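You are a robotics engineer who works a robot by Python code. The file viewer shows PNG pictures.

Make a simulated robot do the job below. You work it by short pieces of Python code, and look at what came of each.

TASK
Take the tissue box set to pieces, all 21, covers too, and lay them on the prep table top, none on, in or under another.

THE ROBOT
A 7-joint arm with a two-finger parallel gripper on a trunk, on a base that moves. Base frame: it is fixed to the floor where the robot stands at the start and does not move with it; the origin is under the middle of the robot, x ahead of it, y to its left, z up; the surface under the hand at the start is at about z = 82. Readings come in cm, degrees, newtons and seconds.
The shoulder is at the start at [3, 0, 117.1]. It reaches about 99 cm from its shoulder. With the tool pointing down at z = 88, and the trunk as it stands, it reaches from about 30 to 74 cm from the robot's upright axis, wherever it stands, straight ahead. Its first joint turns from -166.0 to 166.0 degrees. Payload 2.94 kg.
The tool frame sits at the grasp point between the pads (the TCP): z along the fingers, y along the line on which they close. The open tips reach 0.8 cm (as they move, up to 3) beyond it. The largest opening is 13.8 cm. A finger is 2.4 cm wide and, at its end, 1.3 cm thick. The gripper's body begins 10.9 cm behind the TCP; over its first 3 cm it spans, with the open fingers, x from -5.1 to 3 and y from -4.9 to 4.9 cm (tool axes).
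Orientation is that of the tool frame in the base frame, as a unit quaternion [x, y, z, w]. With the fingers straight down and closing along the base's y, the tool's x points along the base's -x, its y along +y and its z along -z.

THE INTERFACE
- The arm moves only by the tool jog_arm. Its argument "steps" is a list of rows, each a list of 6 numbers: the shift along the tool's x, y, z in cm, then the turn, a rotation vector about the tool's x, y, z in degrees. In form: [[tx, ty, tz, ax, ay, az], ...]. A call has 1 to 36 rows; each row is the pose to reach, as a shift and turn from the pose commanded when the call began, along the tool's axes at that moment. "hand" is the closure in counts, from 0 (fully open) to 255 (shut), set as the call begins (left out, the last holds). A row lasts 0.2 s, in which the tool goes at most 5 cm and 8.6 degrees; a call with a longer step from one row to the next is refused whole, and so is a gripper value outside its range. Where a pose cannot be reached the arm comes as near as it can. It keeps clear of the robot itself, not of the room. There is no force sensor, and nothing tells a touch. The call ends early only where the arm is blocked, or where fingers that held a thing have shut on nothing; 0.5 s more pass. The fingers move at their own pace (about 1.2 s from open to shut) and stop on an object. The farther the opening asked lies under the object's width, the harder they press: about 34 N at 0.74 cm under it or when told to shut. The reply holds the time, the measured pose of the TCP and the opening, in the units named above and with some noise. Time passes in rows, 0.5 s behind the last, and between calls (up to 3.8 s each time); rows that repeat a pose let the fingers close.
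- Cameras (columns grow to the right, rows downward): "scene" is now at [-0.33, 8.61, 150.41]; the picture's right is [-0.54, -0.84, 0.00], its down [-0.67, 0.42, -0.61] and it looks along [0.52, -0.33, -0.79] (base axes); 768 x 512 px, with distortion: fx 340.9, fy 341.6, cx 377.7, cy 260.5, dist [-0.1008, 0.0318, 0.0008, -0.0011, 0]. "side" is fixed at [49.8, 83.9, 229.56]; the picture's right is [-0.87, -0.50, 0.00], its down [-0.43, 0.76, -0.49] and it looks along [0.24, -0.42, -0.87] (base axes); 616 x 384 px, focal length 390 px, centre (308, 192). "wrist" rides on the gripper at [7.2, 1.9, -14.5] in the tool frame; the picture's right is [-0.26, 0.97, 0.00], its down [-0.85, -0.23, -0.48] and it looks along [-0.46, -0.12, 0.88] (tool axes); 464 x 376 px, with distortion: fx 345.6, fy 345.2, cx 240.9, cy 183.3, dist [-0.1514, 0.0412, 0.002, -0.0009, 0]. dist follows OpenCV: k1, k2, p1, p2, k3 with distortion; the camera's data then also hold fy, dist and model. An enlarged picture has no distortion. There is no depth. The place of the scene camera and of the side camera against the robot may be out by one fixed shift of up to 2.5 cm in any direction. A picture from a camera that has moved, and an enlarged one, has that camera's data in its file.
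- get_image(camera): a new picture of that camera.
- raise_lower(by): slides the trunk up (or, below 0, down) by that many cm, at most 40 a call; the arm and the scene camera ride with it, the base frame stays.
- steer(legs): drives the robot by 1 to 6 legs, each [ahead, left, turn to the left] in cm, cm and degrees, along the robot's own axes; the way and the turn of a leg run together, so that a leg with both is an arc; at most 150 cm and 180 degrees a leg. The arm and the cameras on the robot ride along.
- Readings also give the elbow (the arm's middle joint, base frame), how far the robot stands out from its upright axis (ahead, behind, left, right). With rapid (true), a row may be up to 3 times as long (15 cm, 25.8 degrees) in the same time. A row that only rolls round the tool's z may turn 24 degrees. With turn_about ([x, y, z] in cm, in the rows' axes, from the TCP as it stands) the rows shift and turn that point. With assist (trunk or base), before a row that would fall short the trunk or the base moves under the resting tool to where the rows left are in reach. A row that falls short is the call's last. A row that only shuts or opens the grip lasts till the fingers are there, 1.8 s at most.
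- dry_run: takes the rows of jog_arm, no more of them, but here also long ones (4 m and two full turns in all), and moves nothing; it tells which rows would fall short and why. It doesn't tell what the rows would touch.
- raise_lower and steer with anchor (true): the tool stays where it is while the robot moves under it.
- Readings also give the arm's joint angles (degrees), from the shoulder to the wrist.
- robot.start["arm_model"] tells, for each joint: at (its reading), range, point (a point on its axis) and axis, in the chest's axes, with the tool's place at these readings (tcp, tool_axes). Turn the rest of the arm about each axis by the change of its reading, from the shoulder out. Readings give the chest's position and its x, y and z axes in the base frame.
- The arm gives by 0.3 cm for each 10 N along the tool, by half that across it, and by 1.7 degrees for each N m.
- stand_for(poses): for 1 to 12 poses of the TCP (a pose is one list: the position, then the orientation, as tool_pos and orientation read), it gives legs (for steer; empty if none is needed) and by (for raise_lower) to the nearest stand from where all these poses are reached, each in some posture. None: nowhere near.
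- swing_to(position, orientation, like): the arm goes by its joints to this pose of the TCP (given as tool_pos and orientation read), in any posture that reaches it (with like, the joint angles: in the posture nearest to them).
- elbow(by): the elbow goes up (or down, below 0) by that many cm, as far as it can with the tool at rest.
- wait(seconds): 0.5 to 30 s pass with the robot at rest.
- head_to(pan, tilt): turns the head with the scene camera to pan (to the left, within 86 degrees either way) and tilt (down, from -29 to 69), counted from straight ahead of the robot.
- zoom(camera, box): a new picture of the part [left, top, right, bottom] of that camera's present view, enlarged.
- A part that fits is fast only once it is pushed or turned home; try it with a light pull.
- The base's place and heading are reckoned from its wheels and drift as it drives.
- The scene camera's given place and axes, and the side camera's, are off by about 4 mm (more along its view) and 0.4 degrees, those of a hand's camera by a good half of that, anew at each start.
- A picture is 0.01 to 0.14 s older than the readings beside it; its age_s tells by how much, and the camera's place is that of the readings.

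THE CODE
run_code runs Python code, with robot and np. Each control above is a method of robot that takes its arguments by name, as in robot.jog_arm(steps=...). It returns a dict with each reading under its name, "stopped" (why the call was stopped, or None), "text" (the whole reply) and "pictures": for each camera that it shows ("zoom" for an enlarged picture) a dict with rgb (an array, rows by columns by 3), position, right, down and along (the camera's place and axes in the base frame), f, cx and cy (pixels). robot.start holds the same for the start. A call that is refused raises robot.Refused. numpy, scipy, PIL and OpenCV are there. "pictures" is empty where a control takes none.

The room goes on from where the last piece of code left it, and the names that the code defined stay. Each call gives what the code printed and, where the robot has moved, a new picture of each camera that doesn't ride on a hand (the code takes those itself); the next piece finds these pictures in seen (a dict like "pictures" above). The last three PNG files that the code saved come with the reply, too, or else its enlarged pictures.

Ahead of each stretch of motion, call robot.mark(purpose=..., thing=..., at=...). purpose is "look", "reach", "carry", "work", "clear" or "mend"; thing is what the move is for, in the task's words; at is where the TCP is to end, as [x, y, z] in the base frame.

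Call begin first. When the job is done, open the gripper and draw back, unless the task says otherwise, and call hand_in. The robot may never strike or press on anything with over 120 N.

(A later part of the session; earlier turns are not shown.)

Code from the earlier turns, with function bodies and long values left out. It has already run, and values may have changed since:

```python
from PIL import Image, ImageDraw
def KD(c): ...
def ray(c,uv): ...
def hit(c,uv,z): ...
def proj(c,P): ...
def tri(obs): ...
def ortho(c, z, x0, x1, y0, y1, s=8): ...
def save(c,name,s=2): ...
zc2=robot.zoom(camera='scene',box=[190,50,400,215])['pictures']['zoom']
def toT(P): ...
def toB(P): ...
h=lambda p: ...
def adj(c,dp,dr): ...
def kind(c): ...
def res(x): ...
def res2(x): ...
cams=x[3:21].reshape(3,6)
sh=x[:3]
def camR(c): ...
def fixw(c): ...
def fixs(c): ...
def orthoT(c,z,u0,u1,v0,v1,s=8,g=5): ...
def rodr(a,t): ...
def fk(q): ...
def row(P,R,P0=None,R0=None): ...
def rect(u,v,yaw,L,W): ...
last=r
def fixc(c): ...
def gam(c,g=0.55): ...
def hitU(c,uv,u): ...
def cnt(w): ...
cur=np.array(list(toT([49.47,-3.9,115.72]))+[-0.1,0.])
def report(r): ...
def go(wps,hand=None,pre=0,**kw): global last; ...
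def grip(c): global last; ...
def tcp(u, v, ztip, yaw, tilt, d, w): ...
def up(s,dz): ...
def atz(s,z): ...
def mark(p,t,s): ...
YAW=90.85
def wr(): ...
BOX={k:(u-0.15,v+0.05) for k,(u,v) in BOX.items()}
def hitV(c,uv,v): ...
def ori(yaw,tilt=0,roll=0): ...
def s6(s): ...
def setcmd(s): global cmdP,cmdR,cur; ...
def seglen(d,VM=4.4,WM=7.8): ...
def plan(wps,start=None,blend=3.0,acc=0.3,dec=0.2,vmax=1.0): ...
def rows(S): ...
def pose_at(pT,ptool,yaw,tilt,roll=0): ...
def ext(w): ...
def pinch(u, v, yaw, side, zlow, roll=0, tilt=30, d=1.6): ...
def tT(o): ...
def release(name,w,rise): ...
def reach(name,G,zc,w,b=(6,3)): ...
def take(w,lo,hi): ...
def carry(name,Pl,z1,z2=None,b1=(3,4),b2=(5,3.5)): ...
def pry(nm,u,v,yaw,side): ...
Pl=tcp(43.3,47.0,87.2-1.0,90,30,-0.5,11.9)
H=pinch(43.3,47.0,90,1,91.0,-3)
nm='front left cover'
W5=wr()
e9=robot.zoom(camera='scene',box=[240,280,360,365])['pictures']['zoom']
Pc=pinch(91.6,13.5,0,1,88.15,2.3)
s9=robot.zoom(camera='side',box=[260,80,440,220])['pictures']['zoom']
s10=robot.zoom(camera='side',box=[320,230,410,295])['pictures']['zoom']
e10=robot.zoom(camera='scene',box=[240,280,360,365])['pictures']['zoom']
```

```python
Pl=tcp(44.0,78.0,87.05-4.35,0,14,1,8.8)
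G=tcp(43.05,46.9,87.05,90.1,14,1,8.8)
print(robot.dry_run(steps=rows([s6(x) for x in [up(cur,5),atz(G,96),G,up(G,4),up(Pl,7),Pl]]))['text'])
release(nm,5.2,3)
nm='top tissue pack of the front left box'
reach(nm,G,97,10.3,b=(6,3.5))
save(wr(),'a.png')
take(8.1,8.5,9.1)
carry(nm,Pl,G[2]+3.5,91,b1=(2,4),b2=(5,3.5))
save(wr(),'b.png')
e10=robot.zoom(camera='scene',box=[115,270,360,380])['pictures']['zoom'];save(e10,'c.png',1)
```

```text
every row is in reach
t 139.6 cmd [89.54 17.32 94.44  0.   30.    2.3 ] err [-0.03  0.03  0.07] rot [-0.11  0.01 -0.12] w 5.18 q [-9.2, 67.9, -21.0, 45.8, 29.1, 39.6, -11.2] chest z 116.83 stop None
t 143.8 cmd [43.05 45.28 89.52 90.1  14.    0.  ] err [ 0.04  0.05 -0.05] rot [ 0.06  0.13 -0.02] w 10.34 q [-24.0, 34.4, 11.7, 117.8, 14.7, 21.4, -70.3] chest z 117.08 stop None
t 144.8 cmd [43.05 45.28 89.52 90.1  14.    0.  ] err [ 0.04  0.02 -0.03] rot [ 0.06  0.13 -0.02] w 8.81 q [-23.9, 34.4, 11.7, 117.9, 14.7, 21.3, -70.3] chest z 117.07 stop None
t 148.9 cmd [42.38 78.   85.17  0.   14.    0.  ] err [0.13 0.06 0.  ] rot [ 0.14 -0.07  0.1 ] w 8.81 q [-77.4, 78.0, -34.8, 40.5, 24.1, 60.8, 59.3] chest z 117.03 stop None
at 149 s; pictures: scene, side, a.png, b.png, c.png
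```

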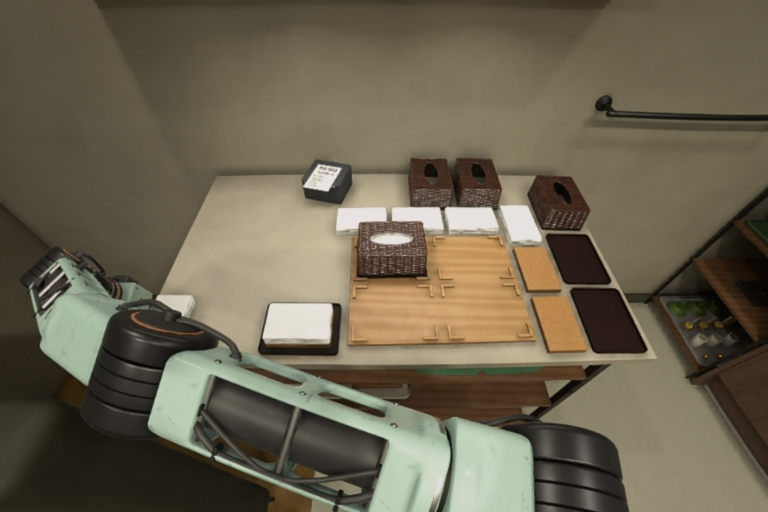

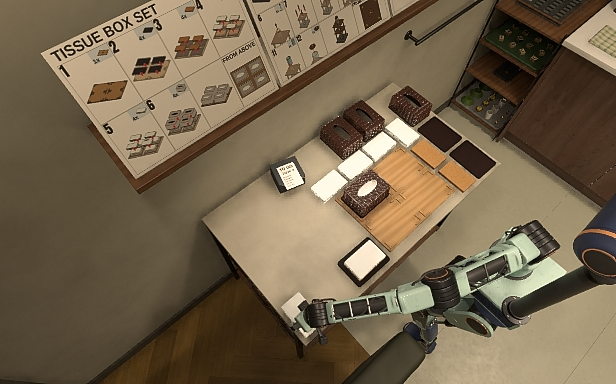

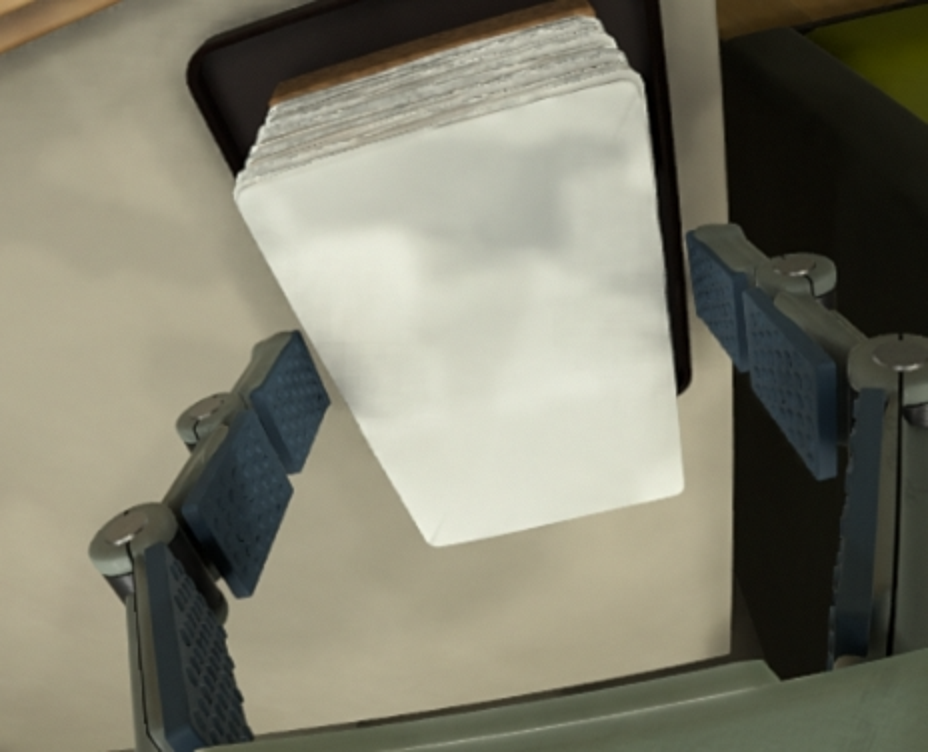

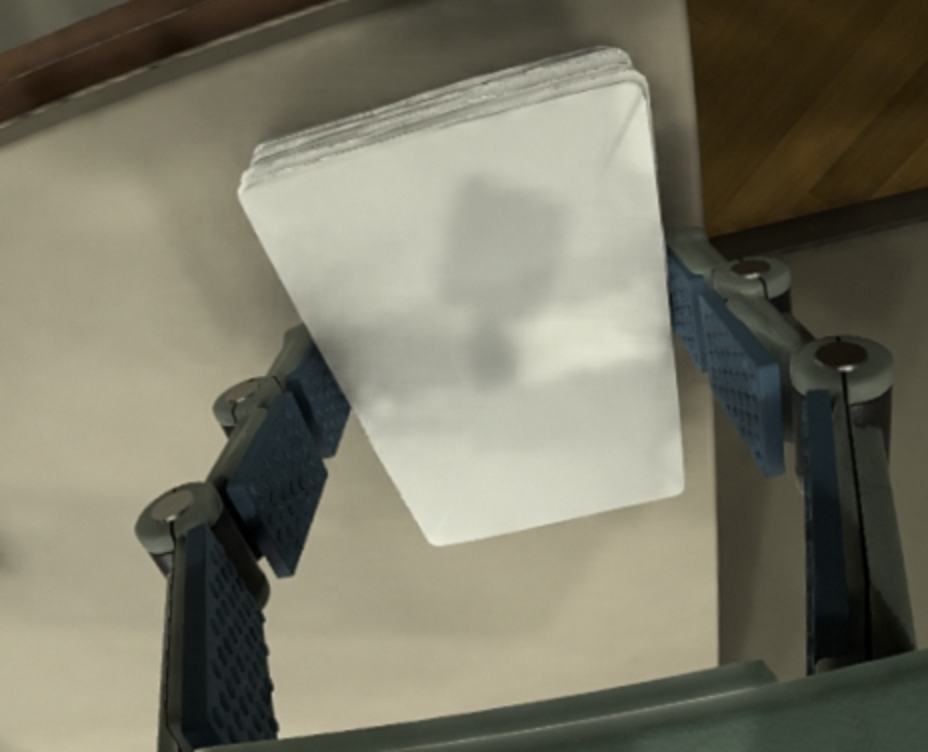

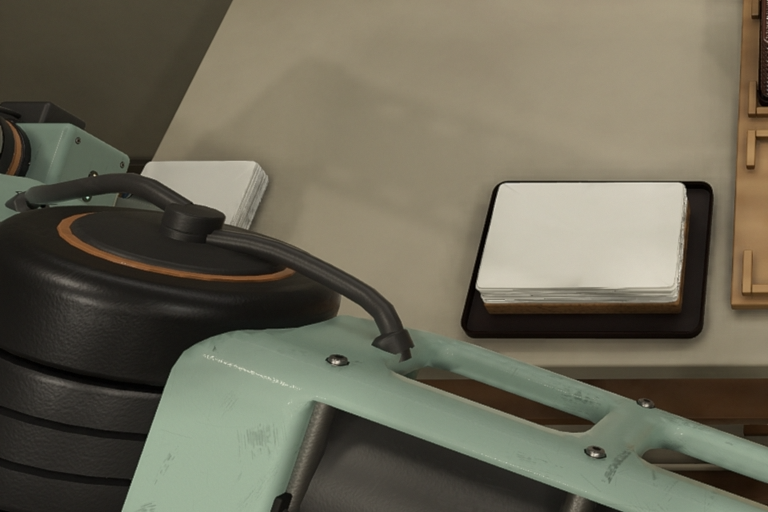

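```python
def ok(): assert 8.5<last['grip_width']<9.1 and abs(toT(last['tool_pos'])[2]-cur[2])<0.4
release(nm,9.5,4)
nm='lower tissue pack of the front left box'
G=tcp(43.05,46.9,84.55,90.1,5,0.5,8.8)
mark('reach',nm,G);go([atz(G,93),G],hand=cnt(10.3),blend=[(5,3)])
take(8.1,8.5,9.1)
Pl=tcp(53.2,64.4,84.55-1.9,90,5,0.5,8.8)
carry(nm,Pl,G[2]+3.5,b1=(2,3),b2=(4,3));ok()
save(wr(),'a.png')
release(nm,9.5,4)
nm='riser of the front left box'
G=tcp(43.05,46.9,82.9,90.1,0,0,8.8)
mark('reach',nm,G);go([atz(G,90),G],hand=cnt(10.1),blend=[(4,2.5)])
take(8.1,8.5,9.1)
Pl=tcp(41.5,64.4,82.9-0.27,90,0,0,8.8)
carry(nm,Pl,G[2]+4.5,b1=(2.2,3),b2=(3,2));ok()
save(wr(),'b.png')
s9=robot.zoom(camera='side',box=[250,190,440,350])['pictures']['zoom'];save(gam(s9,0.8),'c.png')
```

```text
t 150.8 cmd [42.38 78.   89.17  0.   14.    0.  ] err [ 0.1   0.07 -0.07] rot [ 0.14 -0.07  0.1 ] w 9.49 q [-77.8, 74.1, -35.0, 42.1, 23.2, 63.1, 58.6] chest z 117.03 stop None
t 154.6 cmd [43.05 46.18 87.08 90.1   5.    0.  ] err [0.02 0.08 0.05] rot [ 0.02 -0.06 -0.15] w 10.32 q [-41.2, 38.9, -2.2, 111.7, 11.7, 26.7, -60.9] chest z 117.08 stop None
t 155.7 cmd [43.05 46.18 87.08 90.1   5.    0.  ] err [0.04 0.05 0.08] rot [ 0.02 -0.05 -0.31] w 8.81 q [-41.1, 39.0, -2.1, 111.6, 11.7, 26.8, -61.0] chest z 117.09 stop None
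t 158.4 cmd [53.2  63.68 85.18 90.    5.    0.  ] err [-0.04  0.07 -0.02] rot [0.09 0.03 0.04] w 8.81 q [-47.9, 64.8, -4.4, 59.9, 9.5, 52.2, -49.6] chest z 117.05 stop None
t 160.3 cmd [53.2  63.68 89.18 90.    5.    0.  ] err [ 0.07  0.02 -0.09] rot [0.09 0.03 0.04] w 9.48 q [-47.8, 61.0, -4.3, 60.5, 8.9, 55.3, -49.2] chest z 117.05 stop None
t 162.7 cmd [43.05 46.9  85.44 90.1   0.    0.  ] err [0.12 0.05 0.06] rot [-0.09  0.07 -0.22] w 10.08 q [-46.9, 43.2, -5.8, 106.9, 7.9, 30.5, -54.1] chest z 117.12 stop None
t 163.6 cmd [43.05 46.9  85.44 90.1   0.    0.  ] err [ 0.03  0.06 -0.  ] rot [-0.09  0.07 -0.22] w 8.82 q [-47.8, 43.0, -7.0, 106.9, 9.3, 30.7, -55.3] chest z 117.05 stop None
t 166.1 cmd [41.5  64.4  85.17 90.    0.    0.  ] err [0.11 0.   0.09] rot [-0.09  0.07 -0.28] w 8.82 q [-60.3, 57.1, -7.4, 76.5, 8.5, 47.1, -39.5] chest z 117.24 stop None
at 166 s; pictures: scene, side, a.png, b.png, c.png
```

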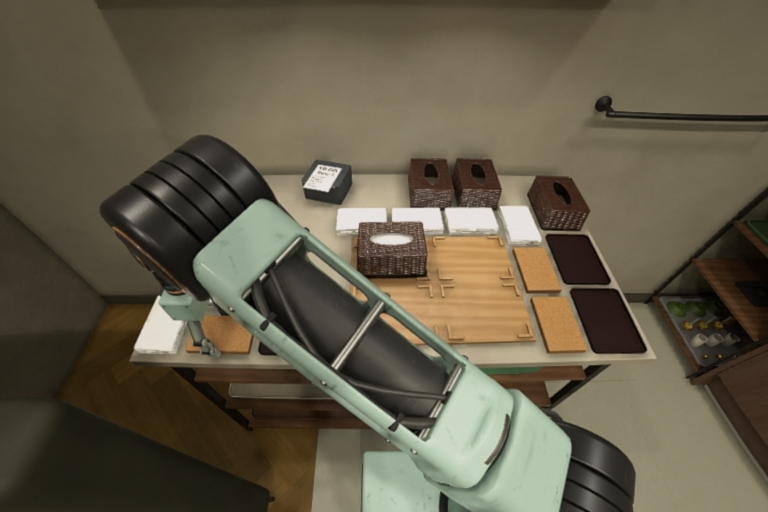

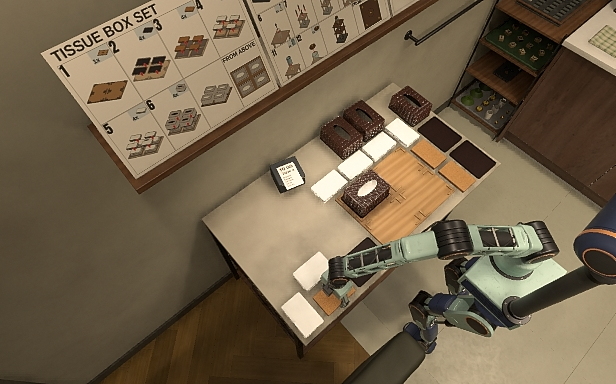

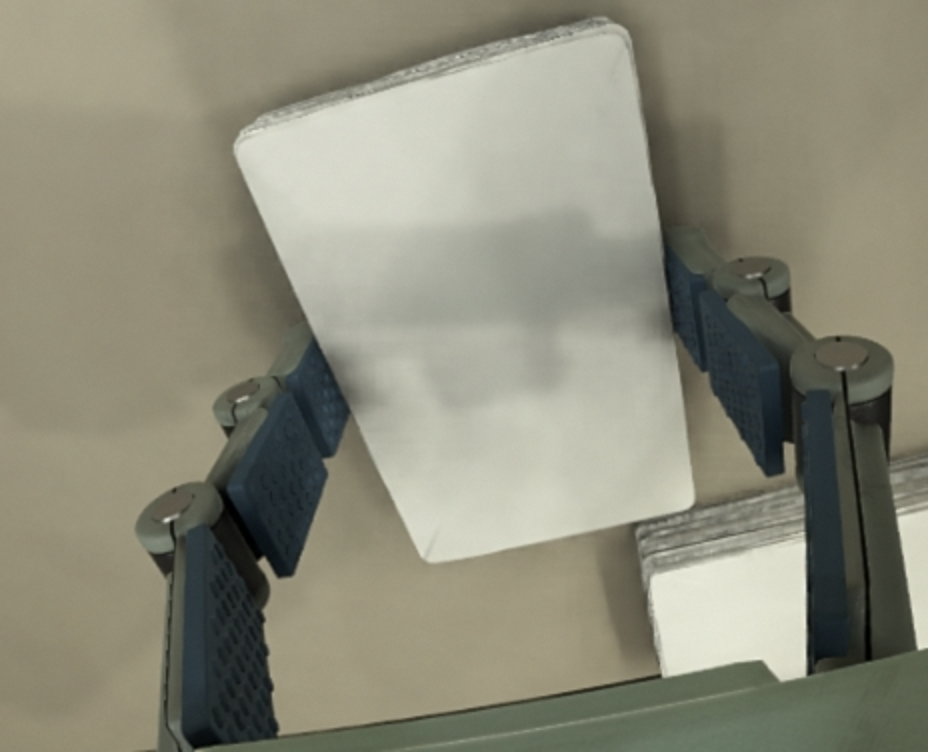

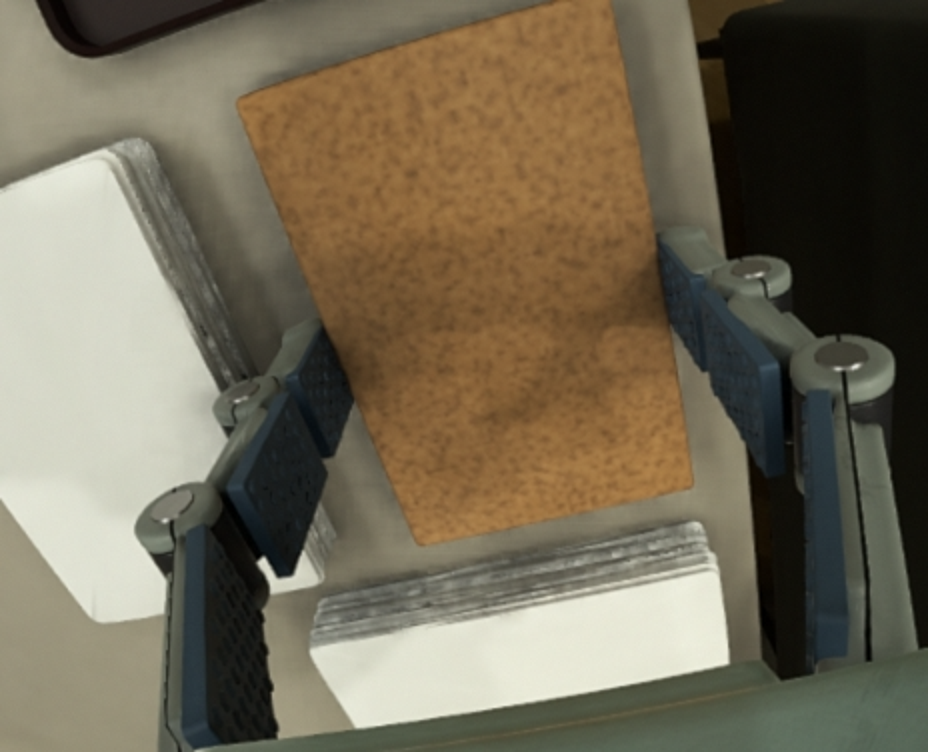

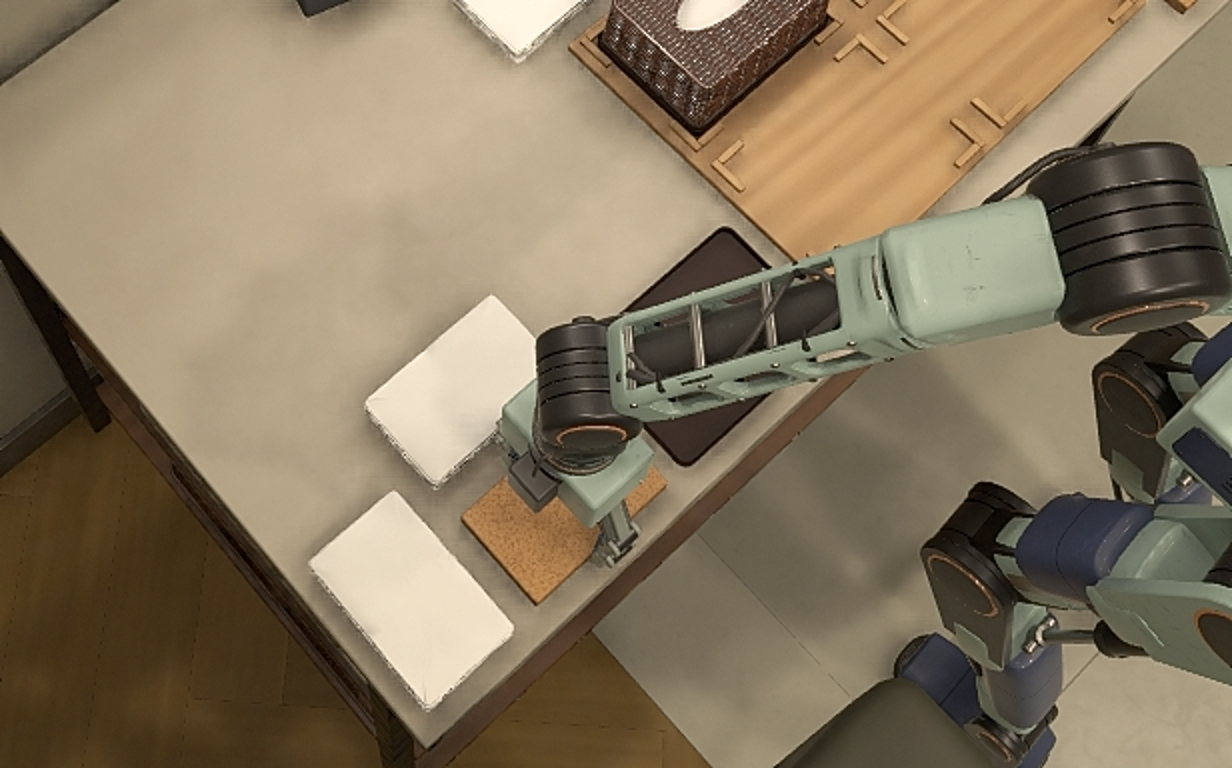

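```python
release(nm,9.4,4)
nm='rear left box'
G=tcp(*BOX['BL'],87.2,YAW,30,-0.5,11.9);Pl=tcp(57.8,47.0,87.2-1.0,90,30,-0.5,11.9)
reach(nm,G,96.5,13.3,b=(5,3))
take(11.0,11.6,12.2)
mark('carry',nm+' (base with its contents and cover)',Pl)
go([up(G,3.2)])
save(wr(),'b.png')
s9=robot.zoom(camera='side',box=[310,150,440,250])['pictures']['zoom'];save(gam(s9,0.8),'c.png',1)
```

```text
t 168.0 cmd [41.5  64.4  89.17 90.    0.    0.  ] err [ 0.23 -0.05 -0.04] rot [-0.09  0.07 -0.28] w 9.41 q [-60.3, 53.1, -7.5, 77.0, 7.8, 50.6, -39.1] chest z 117.23 stop None
t 172.1 cmd [62.94 26.01 88.65 90.85 30.    0.  ] err [ 0.06 -0.05 -0.06] rot [ 0.21  0.07 -0.1 ] w 13.29 q [8.2, 51.7, 8.0, 88.6, 33.2, 47.4, -118.4] chest z 116.98 stop None
t 173.2 cmd [62.94 26.01 88.65 90.85 30.    0.  ] err [ 0.06 -0.07 -0.01] rot [ 0.21  0.07 -0.1 ] w 11.9 q [8.2, 51.7, 8.0, 88.6, 33.2, 47.4, -118.4] chest z 116.97 stop None
t 174.3 cmd [62.94 26.01 91.85 90.85 30.    0.  ] err [-0.04  0.12 -0.02] rot [ 0.21  0.07 -0.1 ] w 11.9 q [8.1, 48.1, 7.9, 89.2, 32.4, 49.9, -116.3] chest z 116.97 stop None
at 174 s; pictures: scene, side, b.png, c.png
```

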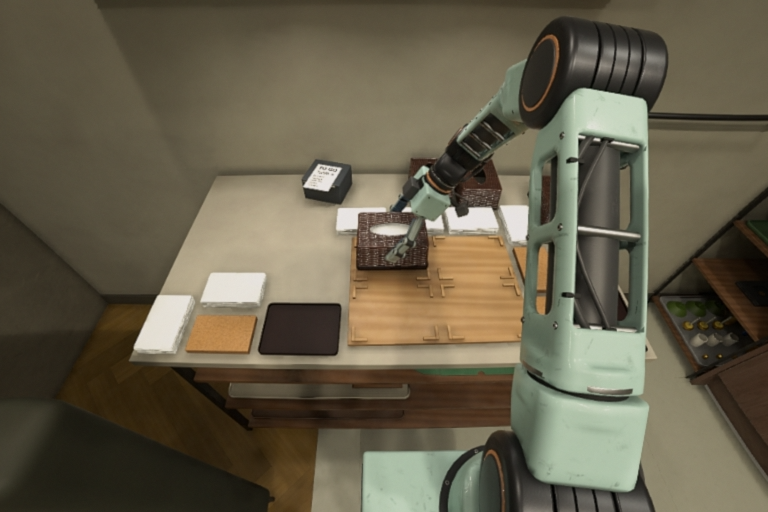

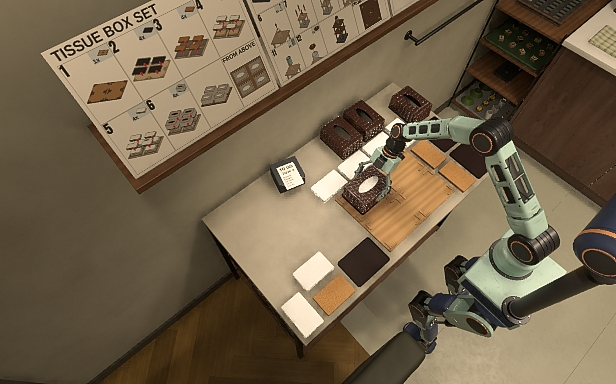

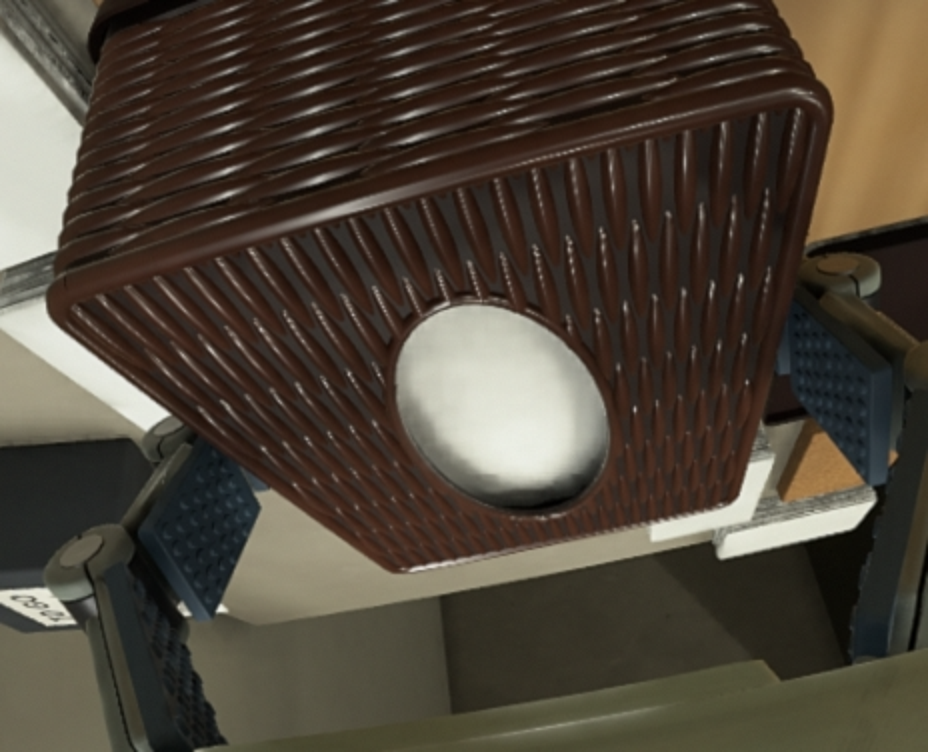

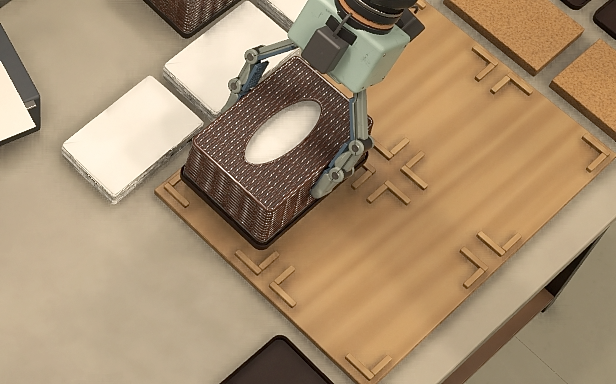

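```python
go([atz(Pl,cur[2]),Pl],blend=[(3,2)])
release(nm,12.9,6)
H=pinch(57.85,47.05,90,1,91.0,-3)
nm='rear left cover'
mark('reach',nm,H)
go([H],hand=cnt(5.0))
Wn=wr();save(Wn,'c.png')
def slotc(W):
    g=W['rgb'][70:145,120:205].astype(float).mean(2);m=g>0.5*(np.percentile(g,10)+np.percentile(g,80));return np.argwhere(m).mean(0)
dd=slotc(Wn)-slotc(W5);print('slot offset px',dd);assert np.abs(dd).max()<4
pry(nm,57.85,47.05,90,1)
save(wr(),'a.png')
e9=robot.zoom(camera='scene',box=[255,225,365,310])['pictures']['zoom'];save(gam(e9,0.7),'b.png',1)
s9=robot.zoom(camera='side',box=[290,200,380,265])['pictures']['zoom'];save(gam(s9,0.7),'c.png')
```

```text
t 177.0 cmd [57.8  46.66 87.65 90.   30.    0.  ] err [ 0.08 -0.04  0.09] rot [0.15 0.09 0.32] w 11.9 q [-10.2, 50.9, 13.2, 94.0, 36.9, 31.7, -103.6] chest z 116.98 stop None
t 178.9 cmd [57.8  46.66 93.65 90.   30.    0.  ] err [ 0.04 -0.03 -0.05] rot [ 0.11 -0.01 -0.3 ] w 12.82 q [-12.6, 43.7, 10.1, 94.9, 36.9, 37.1, -99.3] chest z 117.0 stop None
t 180.0 cmd [53.74 44.99 94.06 90.   30.   -3.  ] err [ 0.09 -0.01  0.05] rot [ 0.17  0.19 -0.28] w 4.96 q [-8.3, 37.6, 14.9, 107.4, 40.5, 29.0, -106.1] chest z 117.0 stop None
slot offset px [-0.47 -0.26]
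t 181.0 cmd [53.74 44.99 91.41 90.   30.   -3.  ] err [ 0.09 -0.02  0.37] rot [ 0.29 -0.07 -0.19] w 4.55 q [-7.1, 40.9, 16.5, 107.3, 41.3, 26.1, -108.6] chest z 117.15 stop None
t 182.2 cmd [53.74 44.99 91.41 90.   30.   -3.  ] err [ 0.08 -0.02  0.37] rot [ 0.07 -0.81 -0.13] w 3.82 q [-6.9, 40.7, 16.9, 107.8, 41.4, 25.1, -109.2] chest z 117.13 stop None
t 183.7 cmd [54.57 44.99 91.81 90.   30.    8.  ] err [0.12 0.08 0.38] rot [-0.11 -1.4   0.27] w 3.71 q [-10.4, 44.7, 10.9, 96.7, 35.9, 41.3, -98.4] chest z 117.13 stop None
at 184 s; pictures: scene, side, a.png, b.png, c.png
```

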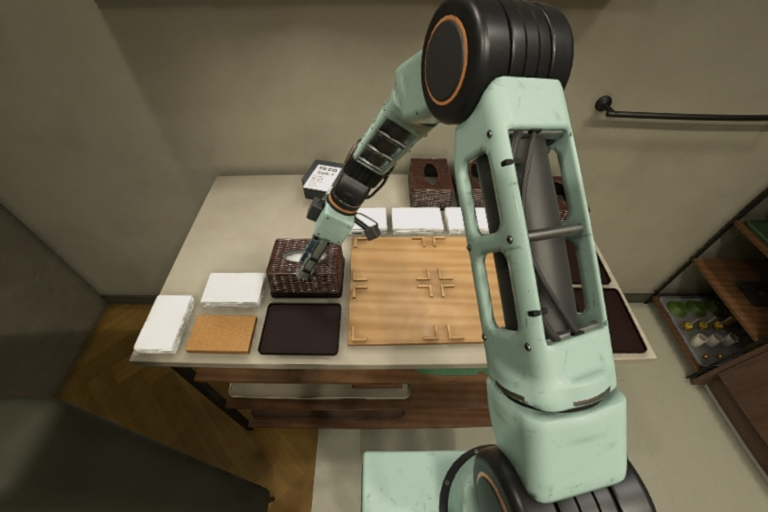

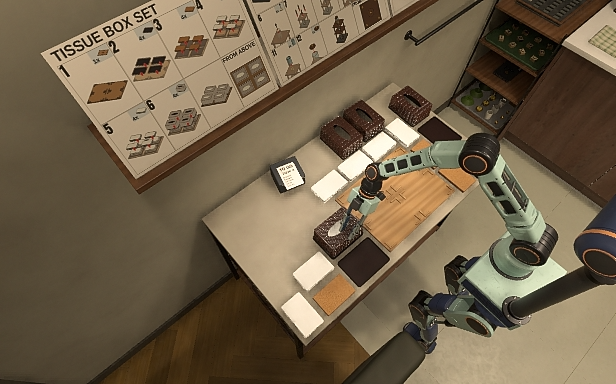

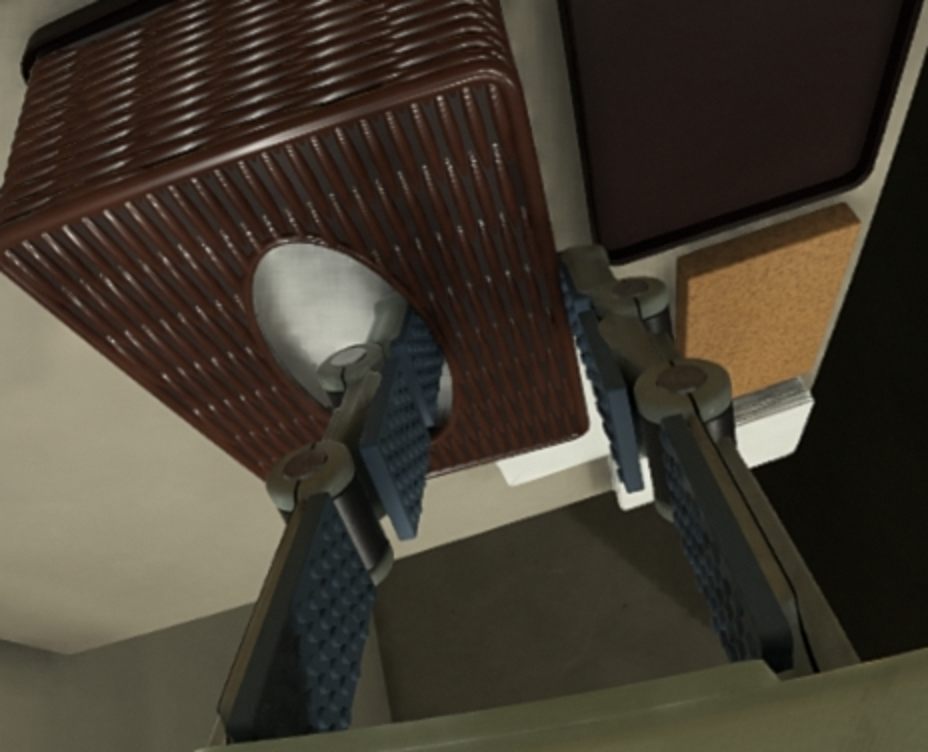

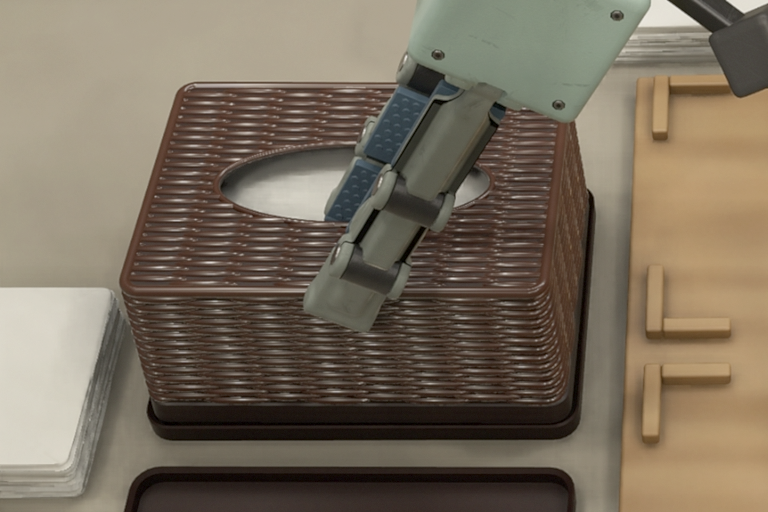

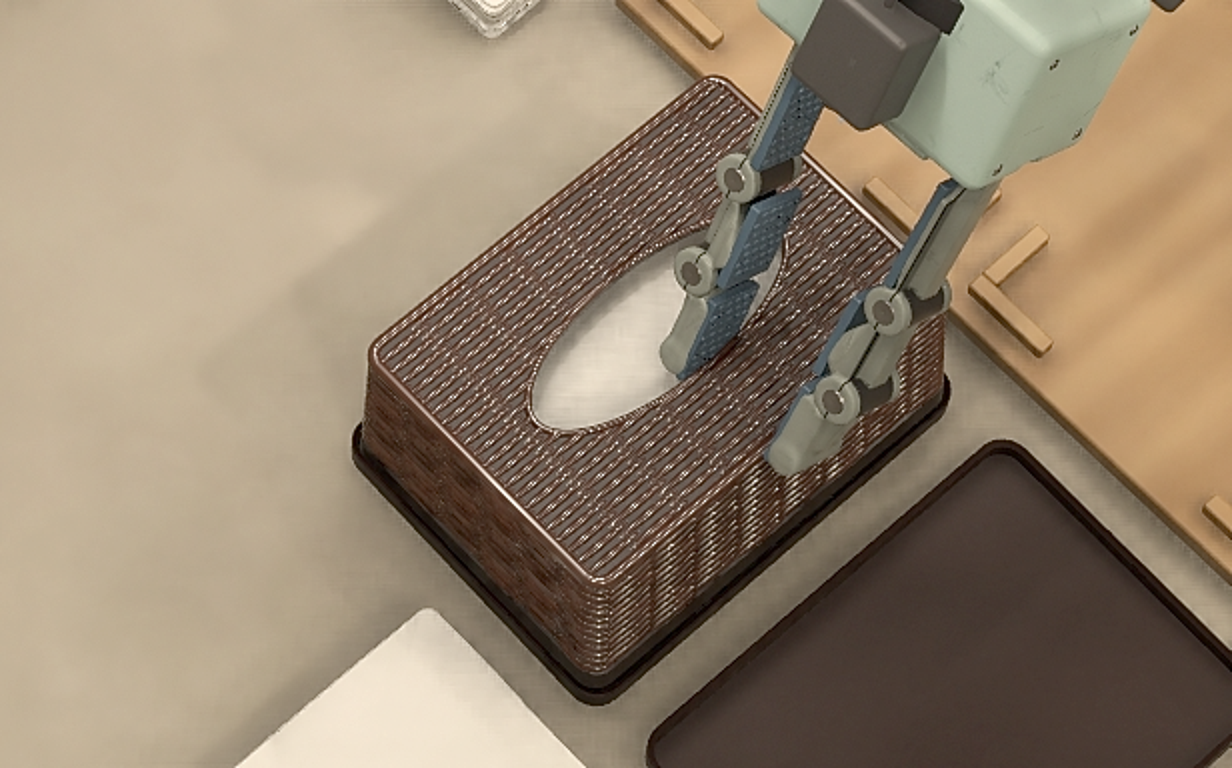

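```python
sp=robot.zoom(camera='side',box=[255,145,325,200])['pictures']['zoom']
ep=robot.zoom(camera='scene',box=[290,150,370,210])['pictures']['zoom']
Image.fromarray(np.vstack([np.hstack([orthoT(fixs(sp),z,78,104,30,60,14,5),orthoT(adj(zc2,cams[1,:3]+sh,cams[1,3:]),z,78,104,30,60,14,5)]) for z in (89,91)])).save('a.png')
```

```text
at 184 s; pictures: a.png
```

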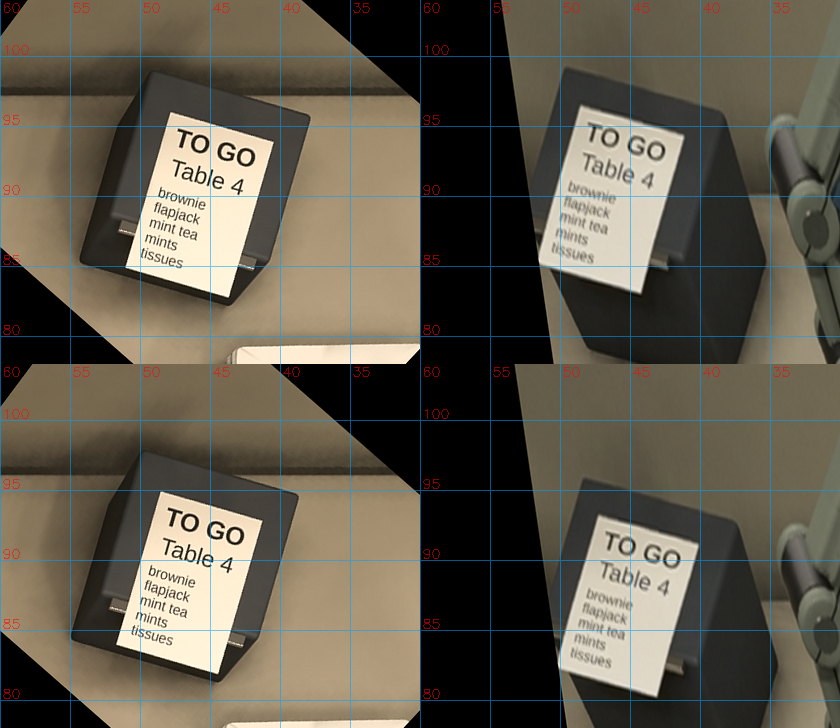

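```python
Pc=pinch(91.5,27.9,0,1,88.1,2.3)
mark('carry',nm,Pc)
go([pinch(58.2,47.05,90,1,89.6,5.5),pinch(58.05,47.05,90,1,92,2.3),pinch(58.0,47.05,90,1,99.5,2.3),pinch(91.5,27.9,0,1,99.5,2.3),Pc],blend=[(1,1),(1,1),(3.5,4),(4,3)])
save(wr(),'a.png')
s9=robot.zoom(camera='side',box=[260,80,440,220])['pictures']['zoom'];save(gam(s9,0.8),'b.png')
s10=robot.zoom(camera='side',box=[290,200,380,265])['pictures']['zoom']
e10=robot.zoom(camera='scene',box=[255,225,365,310])['pictures']['zoom']
Image.fromarray(np.hstack([orthoT(fixs(s10),88.6,48,68,35,59,24,1),orthoT(fixc(e10),88.6,48,68,35,59,24,1)])).save('c.png')
for s in [tcp(78.0,59.6,83,0,32,3,8.8),tcp(65.0,64.4,83,90,22,2.2,8.8),tcp(73.2,48,82.7,0,7,2,8.8)]:
    print(s,robot.dry_run(steps=rows([s6(up(s,8)),s6(s)]))['text'])
```

```text
t 188.7 cmd [89.44 31.72 91.39  0.   30.    2.3 ] err [0.16 0.15 0.16] rot [ 0.04 -0.31  0.39] w 3.71 q [-21.7, 76.8, -30.2, 35.0, 31.0, 42.5, 4.3] chest z 117.07 stop None
[73.65 59.6  85.16  0.   32.  ] every row is in reach
[65.   61.25 85.36 90.   22.  ] every row is in reach
[70.89 48.   85.23  0.    7.  ] every row is in reach
at 189 s; pictures: scene, side, a.png, b.png, c.png
```

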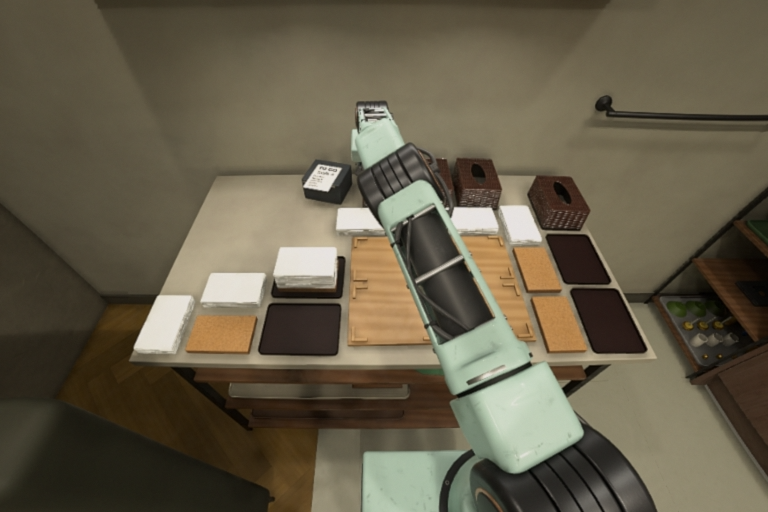

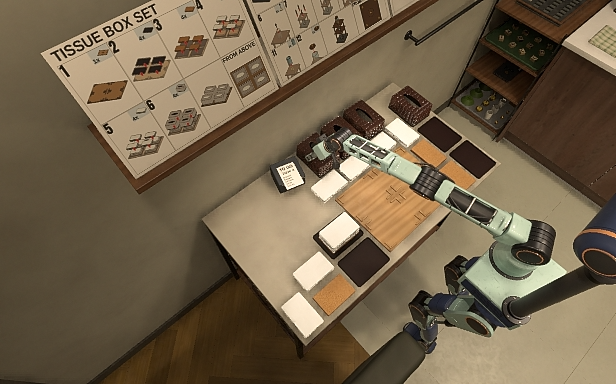

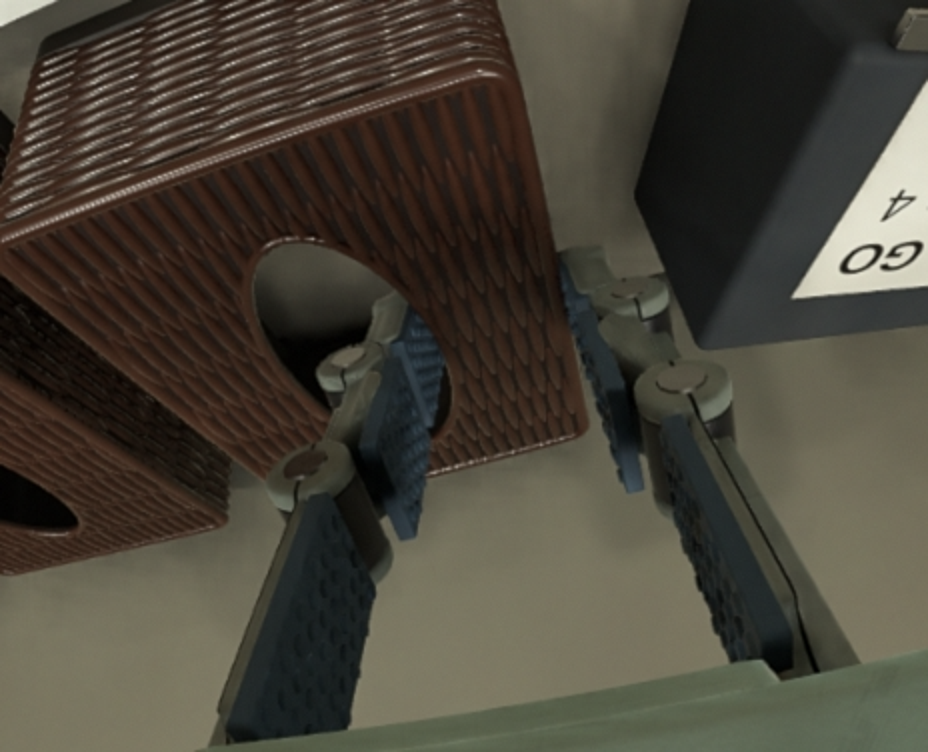

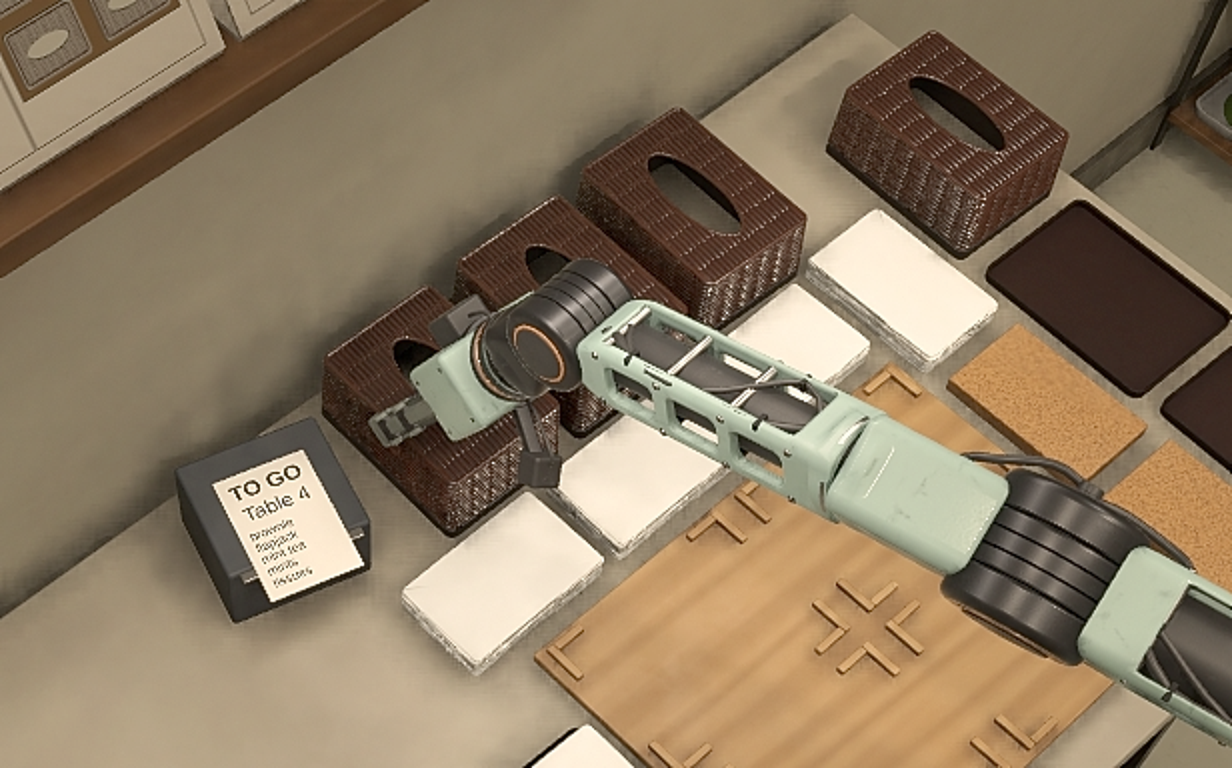

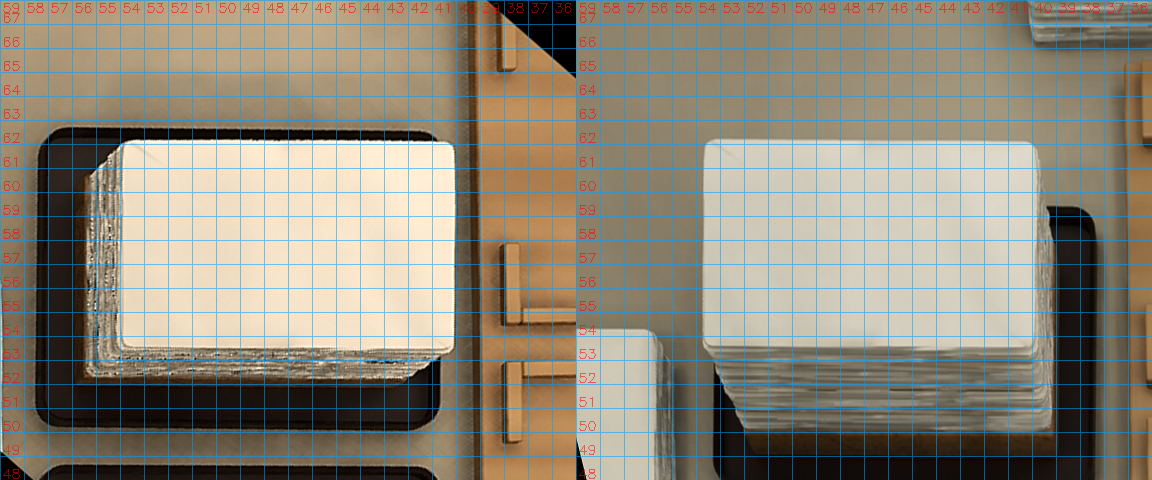

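```python
release(nm,5.2,3.5)
nm='top tissue pack of the rear left box'
G=tcp(57.65,46.8,87.1,89.8,22,2.2,8.8)
mark('reach',nm,G);go([[84,34,96.5,12,29,1.5],atz(G,96),G],hand=cnt(10.3),blend=[(4,4),(5,3)])
take(8.1,8.5,9.1)
Pl=tcp(64.9,64.4,87.1-4.38,90,22,2.2,8.8)
carry(nm,Pl,G[2]+3,G[2]+2.5,b1=(1.8,3),b2=(3,3));ok()
save(wr(),'a.png')
release(nm,9.4,4)
nm='lower tissue pack of the rear left box'
G=tcp(57.65,46.8,84.72,89.8,32,3,8.8)
reach(nm,G,92.5,10.3,b=(4,2.5))
take(8.1,8.5,9.1)
Pl=tcp(78.1,59.6,84.72-1.9,0,32,3,8.8)
carry(nm,Pl,G[2]+4.5,b1=(2.2,3),b2=(3,2.5));ok()
save(wr(),'b.png')
s9=robot.zoom(camera='side',box=[230,150,420,310])['pictures']['zoom'];save(gam(s9,0.8),'c.png')
```

```text
t 190.6 cmd [89.44 31.72 94.89  0.   30.    2.3 ] err [-0.01  0.06 -0.08] rot [ 0.14 -0.17 -0.05] w 5.17 q [-22.0, 73.7, -30.5, 35.7, 30.1, 45.1, 4.8] chest z 117.07 stop None
t 194.6 cmd [57.64 43.65 89.46 89.8  22.    0.  ] err [0.05 0.19 0.06] rot [ 0.18  0.   -0.21] w 10.23 q [-14.5, 46.3, 8.1, 94.7, 27.0, 34.6, -91.8] chest z 117.03 stop None
t 195.7 cmd [57.64 43.65 89.46 89.8  22.    0.  ] err [0.04 0.19 0.07] rot [ 0.18  0.   -0.21] w 8.81 q [-14.5, 46.3, 8.1, 94.8, 27.0, 34.6, -91.8] chest z 117.03 stop None
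t 198.3 cmd [64.9  61.25 85.08 90.   22.    0.  ] err [0.19 0.11 0.08] rot [ 0.18  0.   -0.41] w 8.81 q [-30.8, 72.5, 3.7, 47.2, 19.9, 50.1, -69.6] chest z 117.04 stop None
t 200.2 cmd [64.9  61.25 89.08 90.   22.    0.  ] err [ 0.15 -0.03 -0.08] rot [0.14 0.07 0.12] w 9.4 q [-30.7, 68.6, 3.8, 48.4, 19.2, 52.9, -68.8] chest z 117.03 stop None
t 202.7 cmd [57.63 42.45 86.88 89.8  32.    0.  ] err [0.06 0.06 0.09] rot [ 0.06 -0.14  0.04] w 10.28 q [-0.6, 51.8, 19.1, 97.7, 34.9, 29.5, -108.4] chest z 117.11 stop None
t 203.7 cmd [57.63 42.45 86.88 89.8  32.    0.  ] err [0.05 0.05 0.12] rot [ 0.06 -0.14  0.04] w 8.82 q [-0.6, 51.8, 19.1, 97.7, 34.9, 29.5, -108.5] chest z 117.11 stop None
t 208.1 cmd [73.75 59.6  84.98  0.   32.    0.  ] err [ 0.12 -0.01  0.05] rot [-0.18 -0.05  0.12] w 8.82 q [-58.3, 86.1, -56.7, 41.8, 44.2, 43.0, 31.9] chest z 116.91 stop None
at 208 s; pictures: scene, side, a.png, b.png, c.png
```

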